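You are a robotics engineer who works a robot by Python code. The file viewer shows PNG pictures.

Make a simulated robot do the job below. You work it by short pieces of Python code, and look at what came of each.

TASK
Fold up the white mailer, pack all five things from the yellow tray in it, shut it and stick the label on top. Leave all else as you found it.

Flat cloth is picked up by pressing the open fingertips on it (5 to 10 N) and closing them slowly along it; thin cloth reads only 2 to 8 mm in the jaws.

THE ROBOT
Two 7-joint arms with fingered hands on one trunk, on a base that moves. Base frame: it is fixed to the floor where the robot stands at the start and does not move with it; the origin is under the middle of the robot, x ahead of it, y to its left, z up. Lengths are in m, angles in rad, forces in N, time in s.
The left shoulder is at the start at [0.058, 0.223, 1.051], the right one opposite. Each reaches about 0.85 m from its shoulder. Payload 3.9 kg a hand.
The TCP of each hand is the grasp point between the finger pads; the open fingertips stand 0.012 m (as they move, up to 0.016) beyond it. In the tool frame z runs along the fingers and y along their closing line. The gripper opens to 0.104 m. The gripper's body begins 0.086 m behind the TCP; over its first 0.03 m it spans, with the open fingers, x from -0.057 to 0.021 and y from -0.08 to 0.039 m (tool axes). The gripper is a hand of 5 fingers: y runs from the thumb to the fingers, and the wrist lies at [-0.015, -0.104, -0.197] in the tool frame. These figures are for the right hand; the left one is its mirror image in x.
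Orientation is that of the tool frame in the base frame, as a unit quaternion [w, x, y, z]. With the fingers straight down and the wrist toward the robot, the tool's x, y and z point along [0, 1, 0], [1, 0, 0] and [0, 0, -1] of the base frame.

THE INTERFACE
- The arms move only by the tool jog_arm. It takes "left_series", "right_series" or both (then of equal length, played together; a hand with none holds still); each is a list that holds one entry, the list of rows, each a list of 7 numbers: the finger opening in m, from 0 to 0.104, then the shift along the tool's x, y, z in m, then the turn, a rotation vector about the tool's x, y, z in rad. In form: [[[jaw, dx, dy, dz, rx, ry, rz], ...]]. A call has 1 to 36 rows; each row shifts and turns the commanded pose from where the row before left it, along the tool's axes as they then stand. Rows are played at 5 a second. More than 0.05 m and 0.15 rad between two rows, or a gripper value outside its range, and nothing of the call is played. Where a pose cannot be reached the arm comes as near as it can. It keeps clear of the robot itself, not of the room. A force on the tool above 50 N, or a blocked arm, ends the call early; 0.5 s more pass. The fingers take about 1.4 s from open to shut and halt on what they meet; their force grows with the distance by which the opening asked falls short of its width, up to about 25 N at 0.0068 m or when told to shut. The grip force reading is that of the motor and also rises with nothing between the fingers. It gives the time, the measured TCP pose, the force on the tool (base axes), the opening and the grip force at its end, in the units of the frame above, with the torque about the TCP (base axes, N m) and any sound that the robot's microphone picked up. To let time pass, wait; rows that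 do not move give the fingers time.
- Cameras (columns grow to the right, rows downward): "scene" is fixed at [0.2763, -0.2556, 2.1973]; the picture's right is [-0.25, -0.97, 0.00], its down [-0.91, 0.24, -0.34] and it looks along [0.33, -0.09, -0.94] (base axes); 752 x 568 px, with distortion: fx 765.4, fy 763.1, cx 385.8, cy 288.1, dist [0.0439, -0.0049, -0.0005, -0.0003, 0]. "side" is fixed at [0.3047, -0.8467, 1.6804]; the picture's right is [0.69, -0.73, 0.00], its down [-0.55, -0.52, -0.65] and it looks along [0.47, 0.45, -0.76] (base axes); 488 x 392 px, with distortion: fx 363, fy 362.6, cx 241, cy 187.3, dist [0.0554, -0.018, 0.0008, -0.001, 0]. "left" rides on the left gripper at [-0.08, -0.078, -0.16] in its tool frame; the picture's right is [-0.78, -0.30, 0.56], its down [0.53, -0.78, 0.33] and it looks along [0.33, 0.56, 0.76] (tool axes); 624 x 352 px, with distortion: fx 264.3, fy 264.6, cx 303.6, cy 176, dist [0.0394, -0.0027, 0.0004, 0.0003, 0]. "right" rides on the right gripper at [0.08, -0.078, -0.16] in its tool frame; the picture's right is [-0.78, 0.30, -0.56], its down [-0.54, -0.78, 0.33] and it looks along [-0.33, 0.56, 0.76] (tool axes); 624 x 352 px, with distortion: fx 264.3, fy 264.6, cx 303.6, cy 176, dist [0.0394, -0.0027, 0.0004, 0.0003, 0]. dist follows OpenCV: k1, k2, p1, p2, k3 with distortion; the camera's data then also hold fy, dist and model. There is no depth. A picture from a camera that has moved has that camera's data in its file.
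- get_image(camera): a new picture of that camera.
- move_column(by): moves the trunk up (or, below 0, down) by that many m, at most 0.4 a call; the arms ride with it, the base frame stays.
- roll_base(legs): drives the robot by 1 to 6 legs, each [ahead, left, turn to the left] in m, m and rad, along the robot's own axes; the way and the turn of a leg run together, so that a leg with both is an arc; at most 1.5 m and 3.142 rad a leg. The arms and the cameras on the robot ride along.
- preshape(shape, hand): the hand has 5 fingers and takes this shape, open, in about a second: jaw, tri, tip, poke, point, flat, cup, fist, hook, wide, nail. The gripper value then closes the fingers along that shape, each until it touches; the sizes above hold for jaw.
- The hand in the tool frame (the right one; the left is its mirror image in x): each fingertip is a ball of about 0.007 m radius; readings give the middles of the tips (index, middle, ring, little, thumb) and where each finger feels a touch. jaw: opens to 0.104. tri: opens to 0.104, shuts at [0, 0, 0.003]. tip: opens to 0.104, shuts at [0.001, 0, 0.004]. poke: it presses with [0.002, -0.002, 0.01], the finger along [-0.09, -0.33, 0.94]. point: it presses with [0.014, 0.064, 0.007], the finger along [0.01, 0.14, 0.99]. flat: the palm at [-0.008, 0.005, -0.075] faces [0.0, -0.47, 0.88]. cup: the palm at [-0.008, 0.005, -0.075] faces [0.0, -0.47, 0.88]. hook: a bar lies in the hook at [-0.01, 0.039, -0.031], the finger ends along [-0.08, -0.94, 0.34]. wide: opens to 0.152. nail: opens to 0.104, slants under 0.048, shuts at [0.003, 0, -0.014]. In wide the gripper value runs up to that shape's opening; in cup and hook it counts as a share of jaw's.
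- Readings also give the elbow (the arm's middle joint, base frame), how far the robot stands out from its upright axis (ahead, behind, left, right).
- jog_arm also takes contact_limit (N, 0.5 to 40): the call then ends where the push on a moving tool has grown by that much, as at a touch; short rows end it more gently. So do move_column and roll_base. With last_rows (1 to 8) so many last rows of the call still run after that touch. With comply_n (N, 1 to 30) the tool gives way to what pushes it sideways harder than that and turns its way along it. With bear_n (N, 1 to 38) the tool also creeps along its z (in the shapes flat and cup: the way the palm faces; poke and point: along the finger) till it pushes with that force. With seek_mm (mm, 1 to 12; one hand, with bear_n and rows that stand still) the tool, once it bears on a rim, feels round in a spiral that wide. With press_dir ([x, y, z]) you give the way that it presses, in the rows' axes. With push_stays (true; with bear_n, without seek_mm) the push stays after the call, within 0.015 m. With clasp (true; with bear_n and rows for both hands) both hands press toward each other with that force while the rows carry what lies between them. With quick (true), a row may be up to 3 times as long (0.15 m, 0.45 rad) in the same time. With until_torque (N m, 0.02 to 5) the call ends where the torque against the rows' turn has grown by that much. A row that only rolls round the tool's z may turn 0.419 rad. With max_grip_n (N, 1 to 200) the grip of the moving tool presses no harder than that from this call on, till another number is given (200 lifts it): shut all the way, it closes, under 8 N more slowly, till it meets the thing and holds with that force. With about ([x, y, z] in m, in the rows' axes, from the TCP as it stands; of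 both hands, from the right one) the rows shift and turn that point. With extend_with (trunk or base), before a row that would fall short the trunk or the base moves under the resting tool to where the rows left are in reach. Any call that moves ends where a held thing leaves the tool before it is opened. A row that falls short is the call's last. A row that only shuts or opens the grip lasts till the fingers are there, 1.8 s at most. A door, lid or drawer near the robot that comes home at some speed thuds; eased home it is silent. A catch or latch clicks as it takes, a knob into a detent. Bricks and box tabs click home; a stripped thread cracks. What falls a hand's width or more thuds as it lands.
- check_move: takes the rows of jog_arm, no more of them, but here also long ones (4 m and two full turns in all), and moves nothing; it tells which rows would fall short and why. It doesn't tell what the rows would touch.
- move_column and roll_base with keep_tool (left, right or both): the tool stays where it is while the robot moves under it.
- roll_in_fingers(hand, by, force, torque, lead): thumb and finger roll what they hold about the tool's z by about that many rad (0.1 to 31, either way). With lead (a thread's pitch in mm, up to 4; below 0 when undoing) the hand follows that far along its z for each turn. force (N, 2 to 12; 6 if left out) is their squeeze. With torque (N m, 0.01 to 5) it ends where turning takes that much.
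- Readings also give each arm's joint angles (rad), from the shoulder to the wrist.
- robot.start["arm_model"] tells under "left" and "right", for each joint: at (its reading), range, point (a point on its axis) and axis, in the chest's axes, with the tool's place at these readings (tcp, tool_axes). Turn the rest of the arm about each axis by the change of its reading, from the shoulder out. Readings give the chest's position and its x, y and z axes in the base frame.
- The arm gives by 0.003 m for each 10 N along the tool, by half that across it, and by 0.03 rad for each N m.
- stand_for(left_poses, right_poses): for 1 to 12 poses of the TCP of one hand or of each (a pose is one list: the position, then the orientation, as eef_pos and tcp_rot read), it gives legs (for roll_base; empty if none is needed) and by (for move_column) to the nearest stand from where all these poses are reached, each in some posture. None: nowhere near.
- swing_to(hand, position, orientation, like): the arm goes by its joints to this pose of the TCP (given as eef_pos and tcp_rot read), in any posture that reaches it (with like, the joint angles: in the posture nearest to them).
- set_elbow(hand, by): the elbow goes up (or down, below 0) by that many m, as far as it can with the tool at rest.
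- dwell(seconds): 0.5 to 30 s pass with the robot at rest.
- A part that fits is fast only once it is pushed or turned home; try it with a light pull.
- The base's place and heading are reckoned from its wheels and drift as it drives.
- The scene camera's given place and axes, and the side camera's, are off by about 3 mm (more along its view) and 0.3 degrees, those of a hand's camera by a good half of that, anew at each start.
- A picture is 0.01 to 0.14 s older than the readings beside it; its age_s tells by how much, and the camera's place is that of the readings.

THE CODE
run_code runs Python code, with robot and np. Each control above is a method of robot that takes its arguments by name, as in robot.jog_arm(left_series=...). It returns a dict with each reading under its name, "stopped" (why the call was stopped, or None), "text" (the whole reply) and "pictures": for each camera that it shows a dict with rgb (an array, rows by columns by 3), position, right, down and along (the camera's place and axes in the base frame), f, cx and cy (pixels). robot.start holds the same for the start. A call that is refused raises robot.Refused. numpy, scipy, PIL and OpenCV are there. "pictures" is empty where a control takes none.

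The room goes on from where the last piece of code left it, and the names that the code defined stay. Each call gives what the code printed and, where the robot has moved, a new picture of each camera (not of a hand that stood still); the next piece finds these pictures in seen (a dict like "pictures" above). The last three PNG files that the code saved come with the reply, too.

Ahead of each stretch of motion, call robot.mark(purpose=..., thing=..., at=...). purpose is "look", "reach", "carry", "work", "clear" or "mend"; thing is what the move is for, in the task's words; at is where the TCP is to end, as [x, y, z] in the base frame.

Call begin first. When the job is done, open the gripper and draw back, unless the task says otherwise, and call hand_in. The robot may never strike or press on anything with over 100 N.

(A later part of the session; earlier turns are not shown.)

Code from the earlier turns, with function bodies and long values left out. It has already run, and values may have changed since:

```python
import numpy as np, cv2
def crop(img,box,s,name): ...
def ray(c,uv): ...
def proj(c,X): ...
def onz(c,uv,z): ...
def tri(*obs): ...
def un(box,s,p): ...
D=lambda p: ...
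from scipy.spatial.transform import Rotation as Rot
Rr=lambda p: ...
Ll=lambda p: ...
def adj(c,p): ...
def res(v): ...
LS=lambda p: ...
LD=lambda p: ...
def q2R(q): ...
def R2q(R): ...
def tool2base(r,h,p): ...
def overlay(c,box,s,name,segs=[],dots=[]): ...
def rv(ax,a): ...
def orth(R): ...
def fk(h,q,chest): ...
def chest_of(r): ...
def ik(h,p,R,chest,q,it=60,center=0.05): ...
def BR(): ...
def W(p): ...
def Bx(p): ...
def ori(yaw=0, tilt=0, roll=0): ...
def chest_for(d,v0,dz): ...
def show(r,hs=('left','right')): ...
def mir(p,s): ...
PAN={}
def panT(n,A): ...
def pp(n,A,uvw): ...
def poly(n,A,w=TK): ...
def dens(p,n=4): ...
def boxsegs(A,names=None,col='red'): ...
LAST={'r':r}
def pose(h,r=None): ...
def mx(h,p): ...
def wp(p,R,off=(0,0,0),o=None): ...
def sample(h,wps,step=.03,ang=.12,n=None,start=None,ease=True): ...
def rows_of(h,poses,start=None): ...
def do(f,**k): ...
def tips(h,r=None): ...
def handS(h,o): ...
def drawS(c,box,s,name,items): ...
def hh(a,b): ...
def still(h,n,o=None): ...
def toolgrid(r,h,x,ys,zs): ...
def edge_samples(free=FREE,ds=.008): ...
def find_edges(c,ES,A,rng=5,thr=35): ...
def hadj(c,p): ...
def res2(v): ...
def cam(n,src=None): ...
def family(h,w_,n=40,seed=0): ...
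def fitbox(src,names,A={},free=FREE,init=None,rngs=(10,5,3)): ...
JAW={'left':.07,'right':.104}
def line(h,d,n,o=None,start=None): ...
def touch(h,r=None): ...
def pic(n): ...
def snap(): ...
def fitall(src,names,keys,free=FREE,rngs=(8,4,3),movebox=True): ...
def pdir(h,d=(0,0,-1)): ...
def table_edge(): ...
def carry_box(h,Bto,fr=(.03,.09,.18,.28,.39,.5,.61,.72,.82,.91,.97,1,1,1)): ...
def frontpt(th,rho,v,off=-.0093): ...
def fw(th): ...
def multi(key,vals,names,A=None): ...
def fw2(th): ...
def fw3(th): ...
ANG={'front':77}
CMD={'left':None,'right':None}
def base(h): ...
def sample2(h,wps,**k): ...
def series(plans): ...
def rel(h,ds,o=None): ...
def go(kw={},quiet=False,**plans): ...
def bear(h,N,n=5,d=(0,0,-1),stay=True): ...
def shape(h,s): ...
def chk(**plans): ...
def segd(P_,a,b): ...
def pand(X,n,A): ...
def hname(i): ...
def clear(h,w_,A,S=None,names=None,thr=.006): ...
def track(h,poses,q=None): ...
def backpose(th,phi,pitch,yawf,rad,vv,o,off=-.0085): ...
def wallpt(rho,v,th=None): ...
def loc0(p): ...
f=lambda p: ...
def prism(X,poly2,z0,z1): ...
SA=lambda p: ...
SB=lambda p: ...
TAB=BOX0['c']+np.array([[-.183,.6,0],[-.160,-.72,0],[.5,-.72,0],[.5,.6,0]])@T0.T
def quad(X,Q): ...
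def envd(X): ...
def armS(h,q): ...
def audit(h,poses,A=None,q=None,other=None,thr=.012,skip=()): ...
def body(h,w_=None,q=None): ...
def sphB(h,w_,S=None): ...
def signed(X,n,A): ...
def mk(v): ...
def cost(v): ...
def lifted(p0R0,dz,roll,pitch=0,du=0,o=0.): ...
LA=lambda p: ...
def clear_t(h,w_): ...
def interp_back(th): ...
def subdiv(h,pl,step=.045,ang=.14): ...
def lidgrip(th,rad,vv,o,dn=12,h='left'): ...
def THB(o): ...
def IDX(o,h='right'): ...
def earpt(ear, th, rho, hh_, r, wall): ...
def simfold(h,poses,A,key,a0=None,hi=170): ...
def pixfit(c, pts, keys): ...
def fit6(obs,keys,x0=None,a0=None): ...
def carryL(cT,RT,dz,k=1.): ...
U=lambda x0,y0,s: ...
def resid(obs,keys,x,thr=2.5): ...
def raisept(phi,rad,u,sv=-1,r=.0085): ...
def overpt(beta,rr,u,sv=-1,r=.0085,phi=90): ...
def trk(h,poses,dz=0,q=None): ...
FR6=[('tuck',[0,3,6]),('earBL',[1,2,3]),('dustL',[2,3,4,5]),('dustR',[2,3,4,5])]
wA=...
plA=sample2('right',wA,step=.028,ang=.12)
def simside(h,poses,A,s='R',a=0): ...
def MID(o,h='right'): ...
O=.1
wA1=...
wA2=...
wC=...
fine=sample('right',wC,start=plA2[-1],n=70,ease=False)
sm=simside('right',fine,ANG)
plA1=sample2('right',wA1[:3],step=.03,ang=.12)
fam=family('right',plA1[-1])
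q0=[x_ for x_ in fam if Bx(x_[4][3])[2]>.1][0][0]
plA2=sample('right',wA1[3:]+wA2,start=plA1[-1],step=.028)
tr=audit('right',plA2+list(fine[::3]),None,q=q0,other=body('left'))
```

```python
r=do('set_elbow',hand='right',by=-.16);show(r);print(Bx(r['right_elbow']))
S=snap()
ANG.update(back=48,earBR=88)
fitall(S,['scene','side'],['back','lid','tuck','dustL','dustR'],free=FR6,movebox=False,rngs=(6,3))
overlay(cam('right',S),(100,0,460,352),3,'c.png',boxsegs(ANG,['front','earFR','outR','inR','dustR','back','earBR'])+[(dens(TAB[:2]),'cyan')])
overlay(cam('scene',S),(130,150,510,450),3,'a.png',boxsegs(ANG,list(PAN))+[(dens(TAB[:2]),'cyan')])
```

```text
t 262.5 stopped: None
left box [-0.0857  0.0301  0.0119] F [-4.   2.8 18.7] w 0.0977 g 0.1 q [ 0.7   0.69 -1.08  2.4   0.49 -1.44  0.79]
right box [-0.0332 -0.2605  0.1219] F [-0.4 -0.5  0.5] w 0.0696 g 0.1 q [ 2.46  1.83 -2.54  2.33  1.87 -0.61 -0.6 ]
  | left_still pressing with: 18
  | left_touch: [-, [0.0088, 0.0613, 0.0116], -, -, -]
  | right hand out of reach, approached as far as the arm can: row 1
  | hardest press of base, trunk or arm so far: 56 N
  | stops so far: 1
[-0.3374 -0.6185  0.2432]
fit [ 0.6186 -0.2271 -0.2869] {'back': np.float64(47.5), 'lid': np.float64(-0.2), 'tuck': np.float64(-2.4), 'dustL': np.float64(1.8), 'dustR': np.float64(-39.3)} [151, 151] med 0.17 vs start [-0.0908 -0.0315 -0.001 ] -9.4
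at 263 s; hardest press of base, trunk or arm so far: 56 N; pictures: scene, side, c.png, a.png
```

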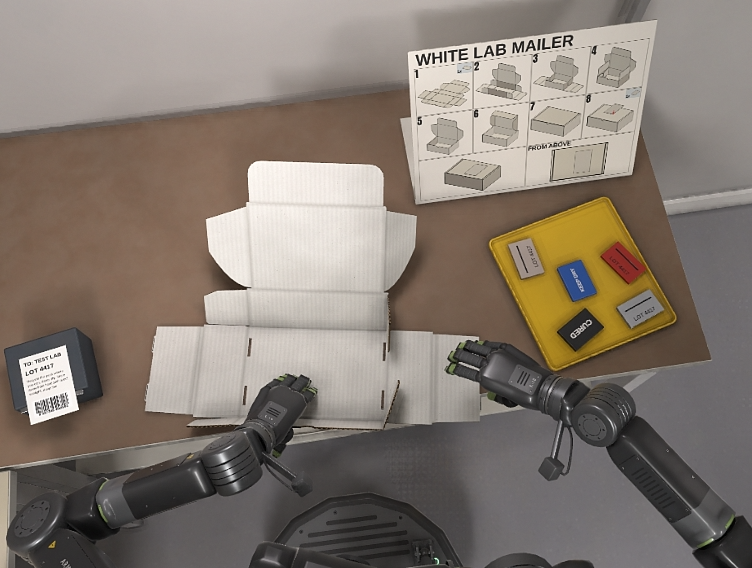

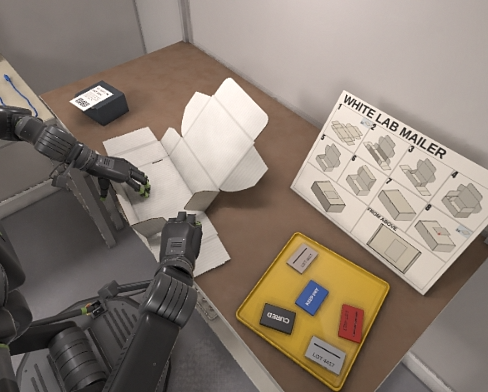

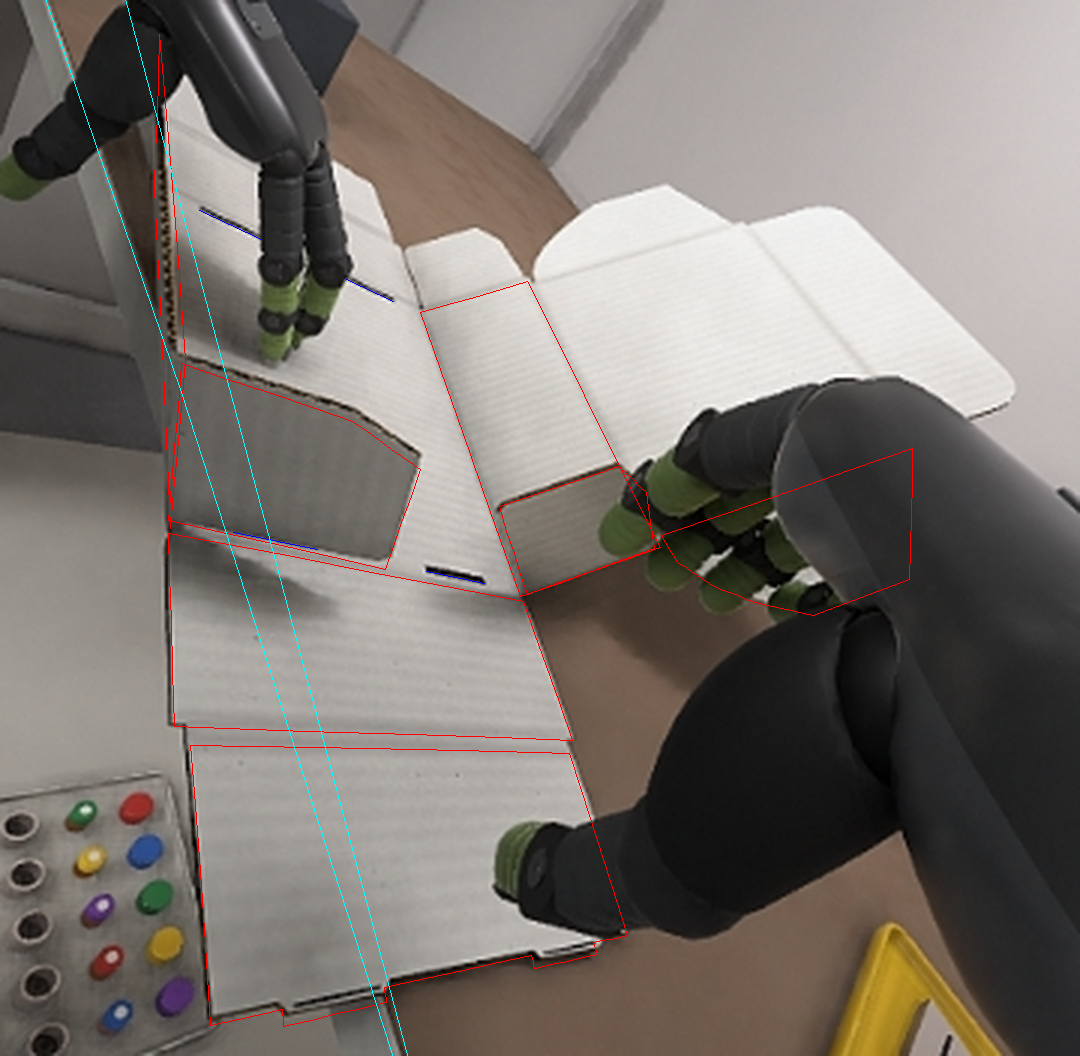

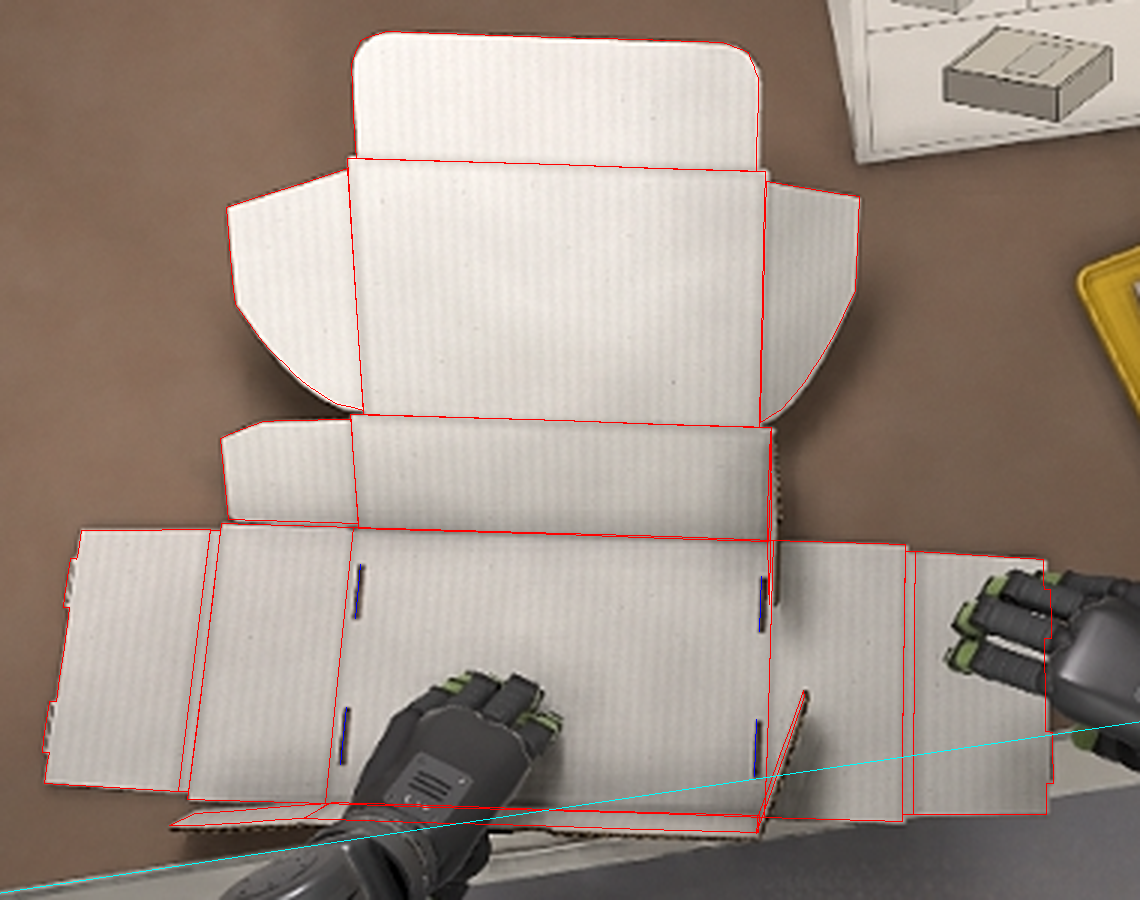

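```python
qn=np.array(LAST['r']['right_joint angles']);ch=chest_of(LAST['r'])
def replay(h,q0,q1,o,A,n=25):
    out=[];oth=body('left' if h=='right' else 'right')
    for a in np.linspace(0,1,n):
        q=q0+(q1-q0)*a;t,R,ps,ax=fk(h,q,ch);Sh=handS(h,o);Sa=armS(h,q)
        X=np.vstack([Sa[:,:3],t+Sh[:,:3]@R.T]);rad=np.r_[Sa[:,3],Sh[:,3]];D=envd(X)
        for n_ in PAN: D[n_]=pand(Bx(X),n_,A)
        D['other']=(np.linalg.norm(X[:,None]-oth[None,:,:3],axis=2)-oth[None,:,3]).min(1)
        k=min(D,key=lambda k:(D[k]-rad).min());out.append((np.round(Bx(t),3),k,round((D[k]-rad).min(),3),np.round(Bx(ps[3]),2)))
    return out
for tgt in [wp([-.07,-.31,.10],ori(72,36),MID(.07),.07),wp([-.06,-.30,.14],ori(70,32),MID(.07),.07)]:
  for q0 in ([-.3,1.1,.4,2.3,1.7,-.9,-.5],[-.41,.61,.76,2.11,2.,-1.47,-1.07]):
    x_=ik('right',*tgt[:2],ch,q0,it=40,center=0.0);print(np.round(x_[0],2),x_[1])
    for l in replay('right',qn,x_[0],.07,ANG)[::3]: print('  ',l)
```

```text
[-0.55  0.74  0.71  2.1   2.12 -1.3  -1.18] 1.5700924586837752e-16
   (array([-0.034, -0.26 ,  0.123]), 'earFR', np.float64(0.088), array([-0.34, -0.62,  0.24]))
   (array([-0.033, -0.281,  0.121]), 'earFR', np.float64(0.097), array([-0.32, -0.62,  0.29]))
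   (array([-0.034, -0.267,  0.122]), 'earFR', np.float64(0.082), array([-0.28, -0.62,  0.31]))
   (array([-0.041, -0.231,  0.123]), 'earFR', np.float64(0.055), array([-0.24, -0.6 ,  0.3 ]))
   (array([-0.051, -0.194,  0.126]), 'earFR', np.float64(0.042), array([-0.22, -0.59,  0.26]))
   (array([-0.059, -0.176,  0.131]), 'earFR', np.float64(0.052), array([-0.22, -0.57,  0.2 ]))
   (array([-0.059, -0.192,  0.129]), 'earFR', np.float64(0.057), array([-0.26, -0.56,  0.14]))
   (array([-0.062, -0.249,  0.109]), 'inR', np.float64(0.07), array([-0.34, -0.55,  0.1 ]))
   (array([-0.092, -0.341,  0.079]), 'inR', np.float64(0.092), array([-0.43, -0.54,  0.11]))
[-0.4   0.6   0.73  2.1   2.   -1.47 -1.09] 1.9229626863835638e-16
   (array([-0.034, -0.26 ,  0.123]), 'earFR', np.float64(0.088), array([-0.34, -0.62,  0.24]))
   (array([-0.031, -0.281,  0.125]), 'earFR', np.float64(0.098), array([-0.32, -0.62,  0.29]))
   (array([-0.03 , -0.263,  0.13 ]), 'earFR', np.float64(0.082), array([-0.27, -0.61,  0.31]))
   (array([-0.036, -0.224,  0.135]), 'earFR', np.float64(0.058), array([-0.23, -0.6 ,  0.3 ]))
   (array([-0.046, -0.185,  0.142]), 'earFR', np.float64(0.054), array([-0.2 , -0.58,  0.25]))
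   (array([-0.053, -0.167,  0.151]), 'earFR', np.float64(0.069), array([-0.2 , -0.56,  0.19]))
   (array([-0.051, -0.185,  0.149]), 'earFR', np.float64(0.073), array([-0.24, -0.54,  0.12]))
   (array([-0.054, -0.246,  0.123]), 'earFR', np.float64(0.084), array([-0.32, -0.52,  0.08]))
   (array([-0.092, -0.341,  0.079]), 'inR', np.float64(0.092), array([-0.42, -0.51,  0.06]))
[-0.53  0.83  0.78  2.2   2.08 -1.25 -0.96] 2.0014830212433605e-16
   (array([-0.034, -0.26 ,  0.123]), 'earFR', np.float64(0.088), array([-0.34, -0.62,  0.24]))
   (array([-0.035, -0.279,  0.126]), 'earFR', np.float64(0.099), array([-0.33, -0.62,  0.29]))
   (array([-0.037, -0.265,  0.131]), 'earFR', np.float64(0.086), array([-0.29, -0.62,  0.31]))
   (array([-0.044, -0.232,  0.136]), 'earFR', np.float64(0.066), array([-0.25, -0.61,  0.3 ]))
   (array([-0.055, -0.198,  0.142]), 'earFR', np.float64(0.059), array([-0.23, -0.59,  0.27]))
   (array([-0.062, -0.182,  0.151]), 'earFR', np.float64(0.071), array([-0.23, -0.58,  0.21]))
   (array([-0.062, -0.197,  0.154]), 'earFR', np.float64(0.082), array([-0.26, -0.57,  0.16]))
   (array([-0.063, -0.249,  0.143]), 'earFR', np.float64(0.099), array([-0.33, -0.57,  0.13]))
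   (array([-0.083, -0.332,  0.121]), 'inR', np.float64(0.114), array([-0.41, -0.56,  0.12]))
[-0.37  0.71  0.76  2.2   1.98 -1.41 -0.88] 2.9893669801409083e-16
   (array([-0.034, -0.26 ,  0.123]), 'earFR', np.float64(0.088), array([-0.34, -0.62,  0.24]))
   (array([-0.033, -0.278,  0.129]), 'earFR', np.float64(0.099), array([-0.32, -0.62,  0.29]))
   (array([-0.035, -0.263,  0.137]), 'earFR', np.float64(0.086), array([-0.28, -0.62,  0.31]))
   (array([-0.042, -0.227,  0.145]), 'earFR', np.float64(0.068), array([-0.24, -0.6 ,  0.3 ]))
   (array([-0.052, -0.191,  0.155]), 'earFR', np.float64(0.067), array([-0.21, -0.59,  0.26]))
   (array([-0.059, -0.175,  0.166]), 'earFR', np.float64(0.084), array([-0.21, -0.57,  0.21]))
   (array([-0.058, -0.191,  0.17 ]), 'earFR', np.float64(0.093), array([-0.24, -0.56,  0.14]))
   (array([-0.059, -0.245,  0.154]), 'earFR', np.float64(0.104), array([-0.31, -0.54,  0.1 ]))
   (array([-0.083, -0.332,  0.121]), 'inR', np.float64(0.114), array([-0.4 , -0.53,  0.08]))
at 263 s; hardest press of base, trunk or arm so far: 56 N; pictures: none, as the robot has not moved
```

```python
def quat(R): x_,y_,z_,w_=Rot.from_matrix(R).as_quat();return [float(w_),float(x_),float(y_),float(z_)]
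tgt=wp([-.07,-.31,.105],ori(72,36),MID(.07),.07)
x_=ik('right',*tgt[:2],ch,[-.45,.7,.7,2.1,2.05,-1.35,-1.1],it=40,center=0.0)
r=do('swing_to',hand='right',position=tgt[0].tolist(),orientation=quat(tgt[1]),like=x_[0].tolist());CMD['right']=None
show(r);print(Bx(r['right_elbow']),tips('right'))
plA2=sample2('right',wA2,step=.025)
tr=audit('right',subdiv('right',plA2,.006,.04),ANG,other=body('left'));chk(right=plA2)
```

```text
t 271.1 stopped: None
left box [-0.0855  0.0303  0.0114] F [-2.7  2.7 16.9] w 0.0973 g 0.1 q [ 0.7   0.69 -1.08  2.4   0.49 -1.44  0.79]
right box [-0.0907 -0.3411  0.0831] F [0.7 0.5 0.3] w 0.0696 g 0.0 q [-0.61  0.79  0.72  2.11  2.17 -1.24 -1.21]
  | left_still pressing with: 18
  | left_touch: [-, [0.0088, 0.062, 0.0112], -, -, -]
  | hardest press of base, trunk or arm so far: 56 N
  | stops so far: 1
[-0.4323 -0.5514  0.1208] [[-0.0849 -0.3049  0.1048]
 [-0.0694 -0.3101  0.1045]
 [-0.0527 -0.3164  0.1085]
 [-0.0423 -0.3284  0.1173]
 [-0.1009 -0.3718  0.0552]]
right ik err 0.000 margin 0.42 elbow z 0.03..0.09 {'inR': '1mm row35 r2', 'table': '7mm row35 l0'}
every row is in reach
at 273 s; hardest press of base, trunk or arm so far: 56 N; pictures: scene, right, side
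```

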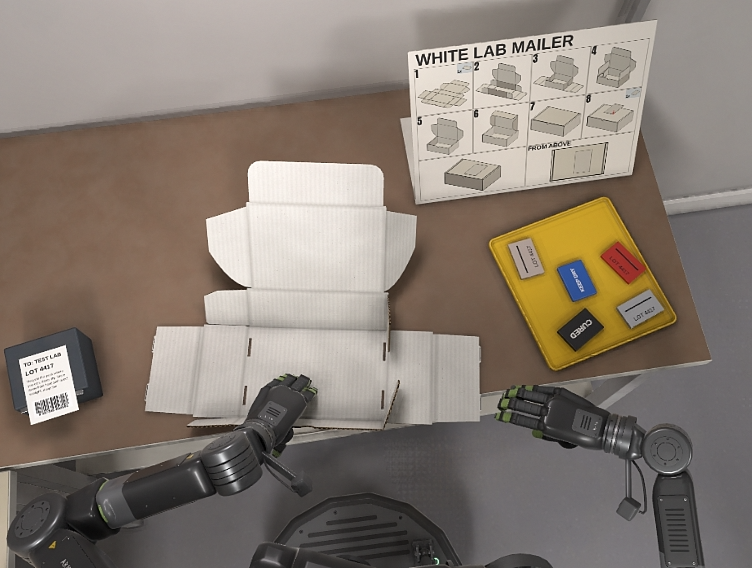

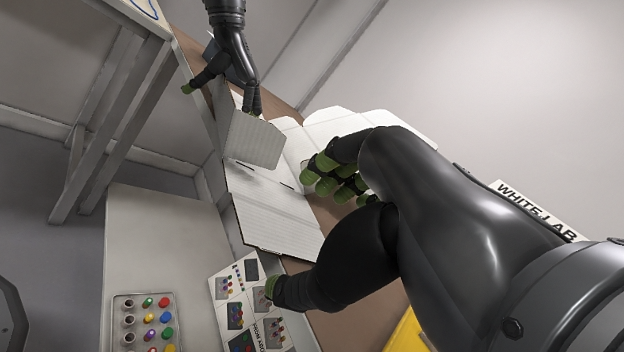

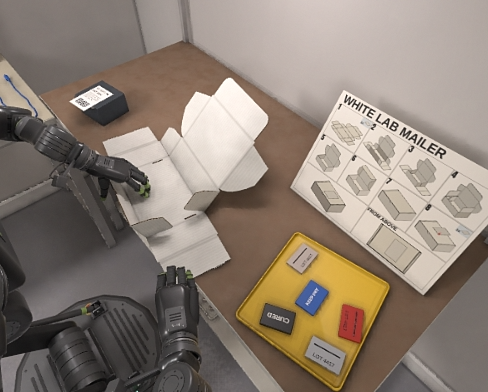

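```python
robot.mark(purpose='reach',thing='right side wall of the white mailer',at=plA2[-1][0].tolist())
r=go(right=plA2);print(tips('right'),touch('right'))
```

```text
right miss mm [-1.3 -1.2 -1.7] deg 0.3
t 275.3 stopped: None
left box [-0.0854  0.0302  0.0114] F [-2.5  2.6 16.7] w 0.0973 g 0.0 q [ 0.7   0.69 -1.08  2.4   0.49 -1.44  0.78]
right box [-0.0951 -0.31   -0.0672] F [-0.8  0.1  0.7] w 0.0959 g 0.0 q [-0.44  0.55  0.36  1.73  2.09 -1.36 -1.66]
  | left_still pressing with: 18
  | left_touch: [-, [0.0088, 0.0621, 0.0108], -, -, -]
  | right joints allow a turn about the tool's z of: [1.222, -1.92]
  | hardest press of base, trunk or arm so far: 56 N
  | stops so far: 1
[[-0.09   -0.2682 -0.03  ]
 [-0.0732 -0.2714 -0.0305]
 [-0.0572 -0.278  -0.0282]
 [-0.0465 -0.2953 -0.0143]
 [-0.1057 -0.3484 -0.1084]] None
at 275 s; hardest press of base, trunk or arm so far: 56 N; pictures: scene, right, side
```

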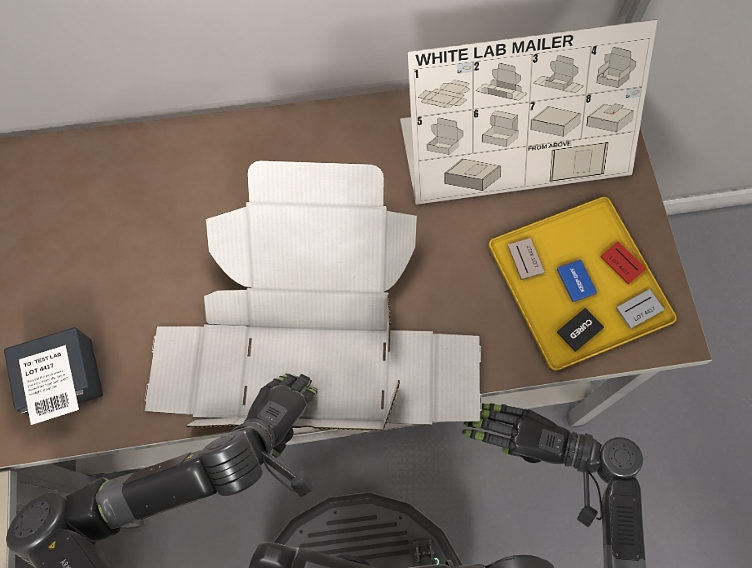

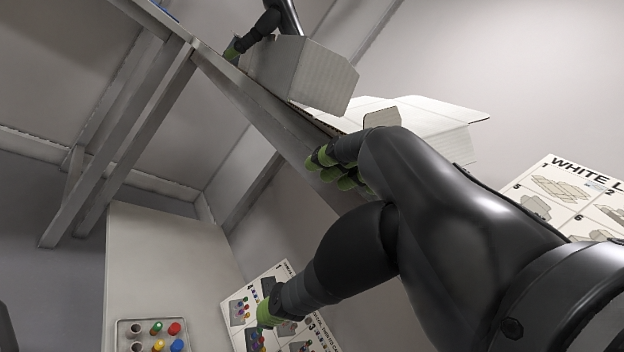

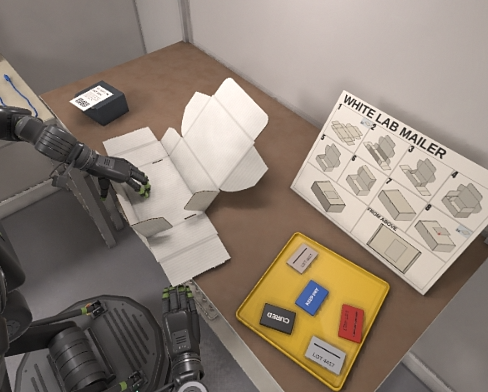

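```python
wC=[wp(raisept(f,rad,u),ori(y,t),MID(o),o) for f,rad,u,y,t,o in[(-3,.139,-.071,75.5,45,O),(8,.138,-.066,77,44,O),(24,.14,-.05,80,41,O),(46,.143,-.03,84,36,.095),(68,.145,-.014,88,31,.09),(88,.146,-.006,90,28,.09)]]
plC=sample2('right',wC,step=.017)
fine=subdiv('right',plC,.005,.03)
sm=simside('right',fine,ANG);print([(a,w) for a,w,_ in sm[::6]],sm[-1][:2])
tr=audit('right',fine[::2],[s[2] for s in sm[::2]],other=body('left'))
print(len(plC))
if chk(right=plC):
    robot.mark(purpose='work',thing='right side wall of the white mailer',at=plC[-1][0].tolist())
    r=go(right=plC+[plC[-1]]*2);print(tips('right'),touch('right'))
```

```text
[(0.5, 'm2'), (9.0, 'm3'), (16.0, 'm2'), (23.5, 'i2'), (30.5, 'i2'), (37.0, 'i2'), (44.5, 'i2'), (52.5, 'i1'), (60.0, 'i0'), (69.5, 'i0'), (79.5, 'm0'), (88.5, 'm0')] (88.5, 'm0')
right ik err 0.000 margin 0.48 elbow z 0.04..0.12 {'table': '5mm row2 l0', 'inR': '0mm row16 i2'}
19
every row is in reach
right miss mm [-0.3  1.5  1.3] deg 0.6
t 282.0 stopped: None
left box [-0.0855  0.0302  0.0117] F [-3.9  2.2 16.7] w 0.0976 g 0.1 q [ 0.7   0.69 -1.08  2.4   0.48 -1.44  0.79]
right box [-0.0173 -0.1854  0.1275] F [-0.2 -0.7 -0.4] w 0.0905 g 0.2 q [ 0.4   0.91 -0.2   2.05  1.91 -1.22 -0.81]
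  | left_mean force: [-2.78, 3.57, 18.09]
  | left_still pressing with: 18
  | left_touch: [-, [0.0087, 0.0615, 0.0126], -, -, -]
  | right_mean force: [-0.15, -1.07, -0.22]
  | right_touch: [[0.0098, 0.057, 0.01], -, -, -, -]
  | right joints allow a turn about the tool's z of: [1.396, -2.793]
  | hardest press of base, trunk or arm so far: 56 N
  | stops so far: 1
[[-0.0232 -0.1391  0.1487]
 [-0.0061 -0.1378  0.1483]
 [ 0.0112 -0.1398  0.1524]
 [ 0.0264 -0.1481  0.1662]
 [-0.0175 -0.2302  0.1001]] [(0, array([-0.0269, -0.1303,  0.1455]))]
at 282 s; hardest press of base, trunk or arm so far: 56 N; pictures: scene, right, side
```

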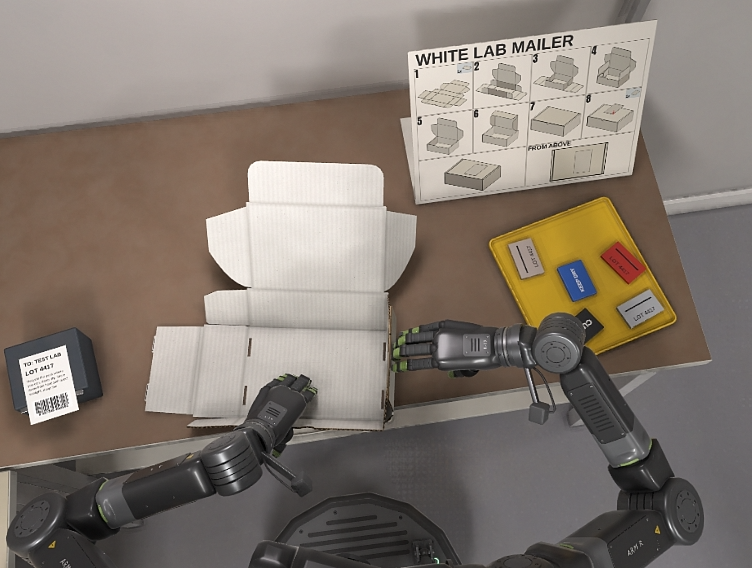

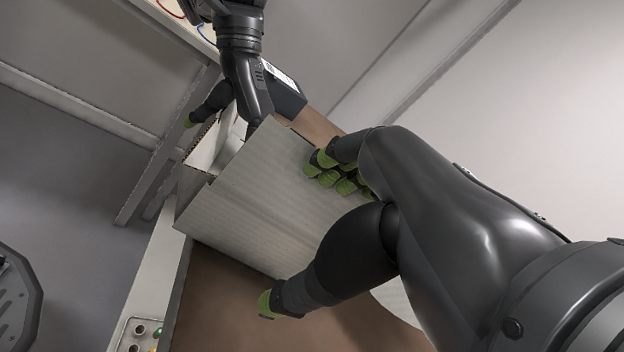

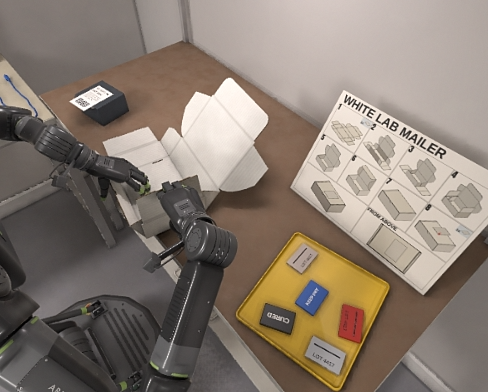

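```python
n=6
rows=[[.104-.038*(i+1)/n,0,.019/n,0,0,0,0] for i in range(n)]+[[.066,0,0,0,0,0,0]]*3
robot.mark(purpose='work',thing='front wall of the white mailer',at=(pose('left')[0]+.019*pose('left')[1][:,1]).tolist())
r=do('jog_arm',left_series=[rows],bear_n=18,push_stays=True,press_dir=pdir('left',(0,0,-1)));JAW['left']=.066;CMD['left']=None
show(r);print(tips('left'),touch('left'))
S=snap();ANG.update(front=87,outR=88,earFR=90,earBR=90)
overlay(cam('right',S),(100,0,460,352),3,'c.png',boxsegs(ANG,['front','earFR','outR','inR']))
overlay(cam('scene',S),(130,150,510,450),3,'a.png',boxsegs(ANG,list(PAN)))
```

```text
t 284.4 stopped: None
left box [-0.0664  0.0201  0.0124] F [ 2.  -0.2 16.7] w 0.0629 g 5.1 q [ 0.73  0.64 -1.08  2.34  0.52 -1.44  0.77]
right box [-0.0166 -0.1883  0.128 ] F [-0.4 -0.1  0. ] w 0.0902 g 0.0 q [ 0.4   0.91 -0.2   2.05  1.91 -1.22 -0.81]
  | left_mean force: [-1.73, 2.68, 18.42]
  | left_still pressing with: 18
  | left_touch: [[-0.0091, 0.043, 0.0119], [0.0098, 0.0439, 0.0106], -, -, [-0.0042, -0.0232, -0.0667]]
  | right_mean force: [-0.5, -0.57, 0.14]
  | right_touch: [[0.0087, 0.057, 0.0104], -, -, -, -]
  | left joints allow a turn about the tool's z of: [4.014, -0.698]
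  | hardest press of base, trunk or arm so far: 56 N
  | stops so far: 1
[[-0.0326 -0.0011  0.0103]
 [-0.0221  0.0116  0.0101]
 [-0.0221  0.0297  0.0134]
 [-0.0151  0.0429  0.0259]
 [-0.0974  0.034   0.0081]] [(0, array([-0.0309, -0.0065,  0.0021])), (1, array([-0.0221,  0.0103,  0.0034])), (4, array([-0.0912,  0.0275,  0.0782]))]
at 285 s; hardest press of base, trunk or arm so far: 56 N; pictures: scene, left, side, c.png, a.png
```

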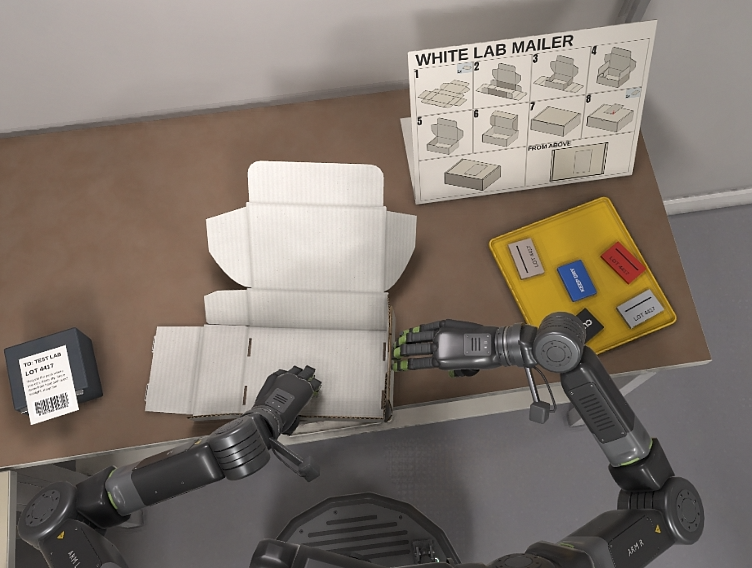

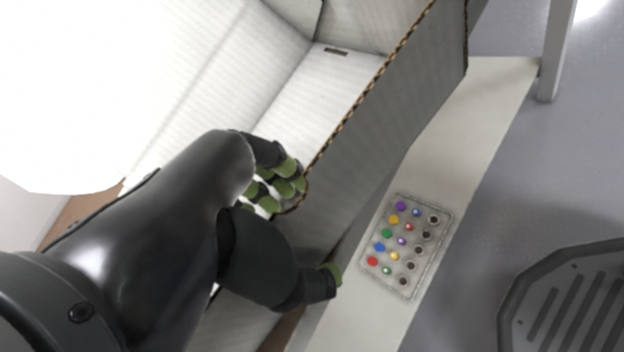

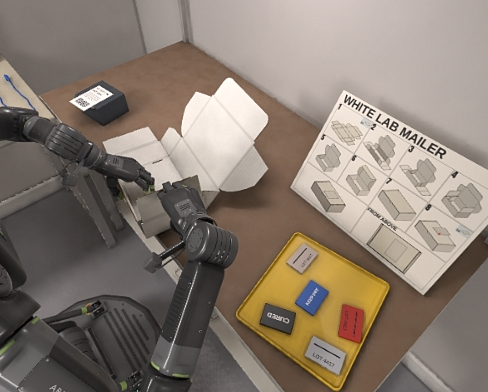

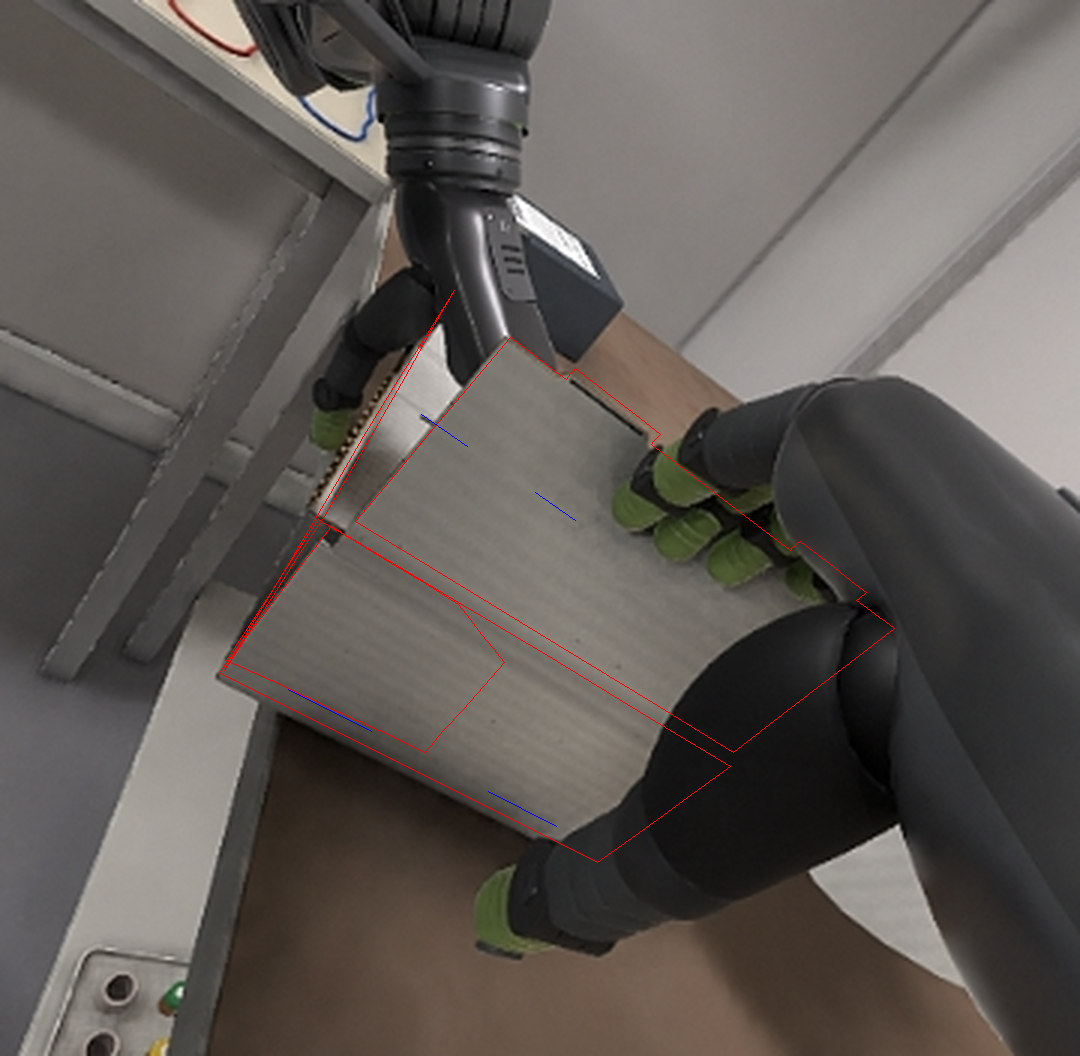

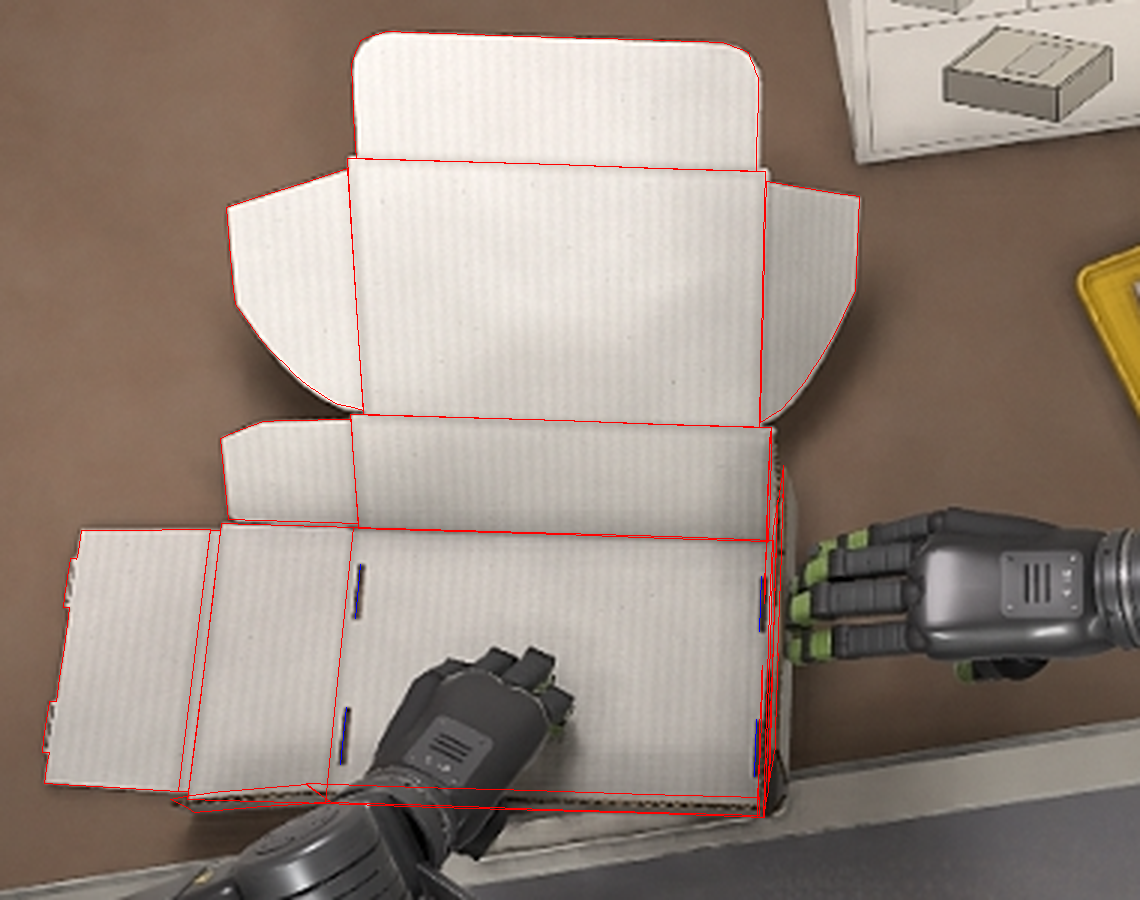

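```python
CMD['right']=None
wD=[wp(overpt(b,.06,-.006),ori(90,t),MID(o),o) for b,t,o in[(8,28,.09),(25,28,.085),(45,27,.08),(62,27,.078)]]
plD=sample2('right',wD,step=.012)
A=dict(ANG);A.update(outR=90,stripR=31,inR=31,earBR=110)
print(clear('right',plD[-1],A,thr=.015),len(plD))
tr=audit('right',plD,None,other=body('left'))
if chk(right=plD):
    robot.mark(purpose='work',thing='right inner wall of the white mailer',at=plD[-1][0].tolist())
    r=go(right=plD+[plD[-1]]*3);print(tips('right'),touch('right'))
    S=snap();ANG.update(A)
    overlay(cam('right',S),(100,0,460,352),3,'c.png',boxsegs(ANG,['front','outR','inR','earBR']))
    overlay(cam('scene',S),(270,250,470,450),5,'a.png',boxsegs(ANG,['front','outR','inR','earBR']))
    crop(S['left']['rgb'],(150,0,500,250),3,'b.png')
```

```text
['inR:m0 -1'] 9
right ik err 0.000 margin 0.45 elbow z 0.12..0.13 {}
every row is in reach
right miss mm [  0.2 -10.4  11.6] deg 0.4
t 286.8 stopped: stopped in row 9 (left hand): the held thing left the tool; the commanded pose is now the measured one
left box [-0.0662  0.0206  0.012 ] F [ 1.3 -0.6 18.7] w 0.0662 g 0.1 q [ 0.73  0.64 -1.08  2.33  0.52 -1.44  0.77]
right box [-0.0168 -0.1265  0.1153] F [-0.3 -1.5  1.4] w 0.0779 g 0.1 q [ 0.51  0.78 -0.38  2.07  1.73 -1.17 -0.68]
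  | left_still pressing with: 18
  | left_touch: [[-0.01, 0.0438, 0.011], [0.01, 0.0421, 0.0112], -, -, -]
  | right_touch: [-, [-0.0097, 0.0471, 0.0124], -, -, -]
  | right joints allow a turn about the tool's z of: [2.967, -2.793]
  | hardest press of base, trunk or arm so far: 56 N
  | stops so far: 1
  | stopped in row 9 (left hand): the held thing left the tool; the commanded pose is now the measured one
[[-0.0239 -0.081   0.1343]
 [-0.0067 -0.0831  0.1332]
 [ 0.0111 -0.0847  0.1364]
 [ 0.025  -0.0914  0.1487]
 [-0.0168 -0.168   0.0901]] [(1, array([-0.0072, -0.079 ,  0.1259]))]
at 287 s; hardest press of base, trunk or arm so far: 56 N; pictures: scene, right, left, side, c.png, a.png, b.png
```

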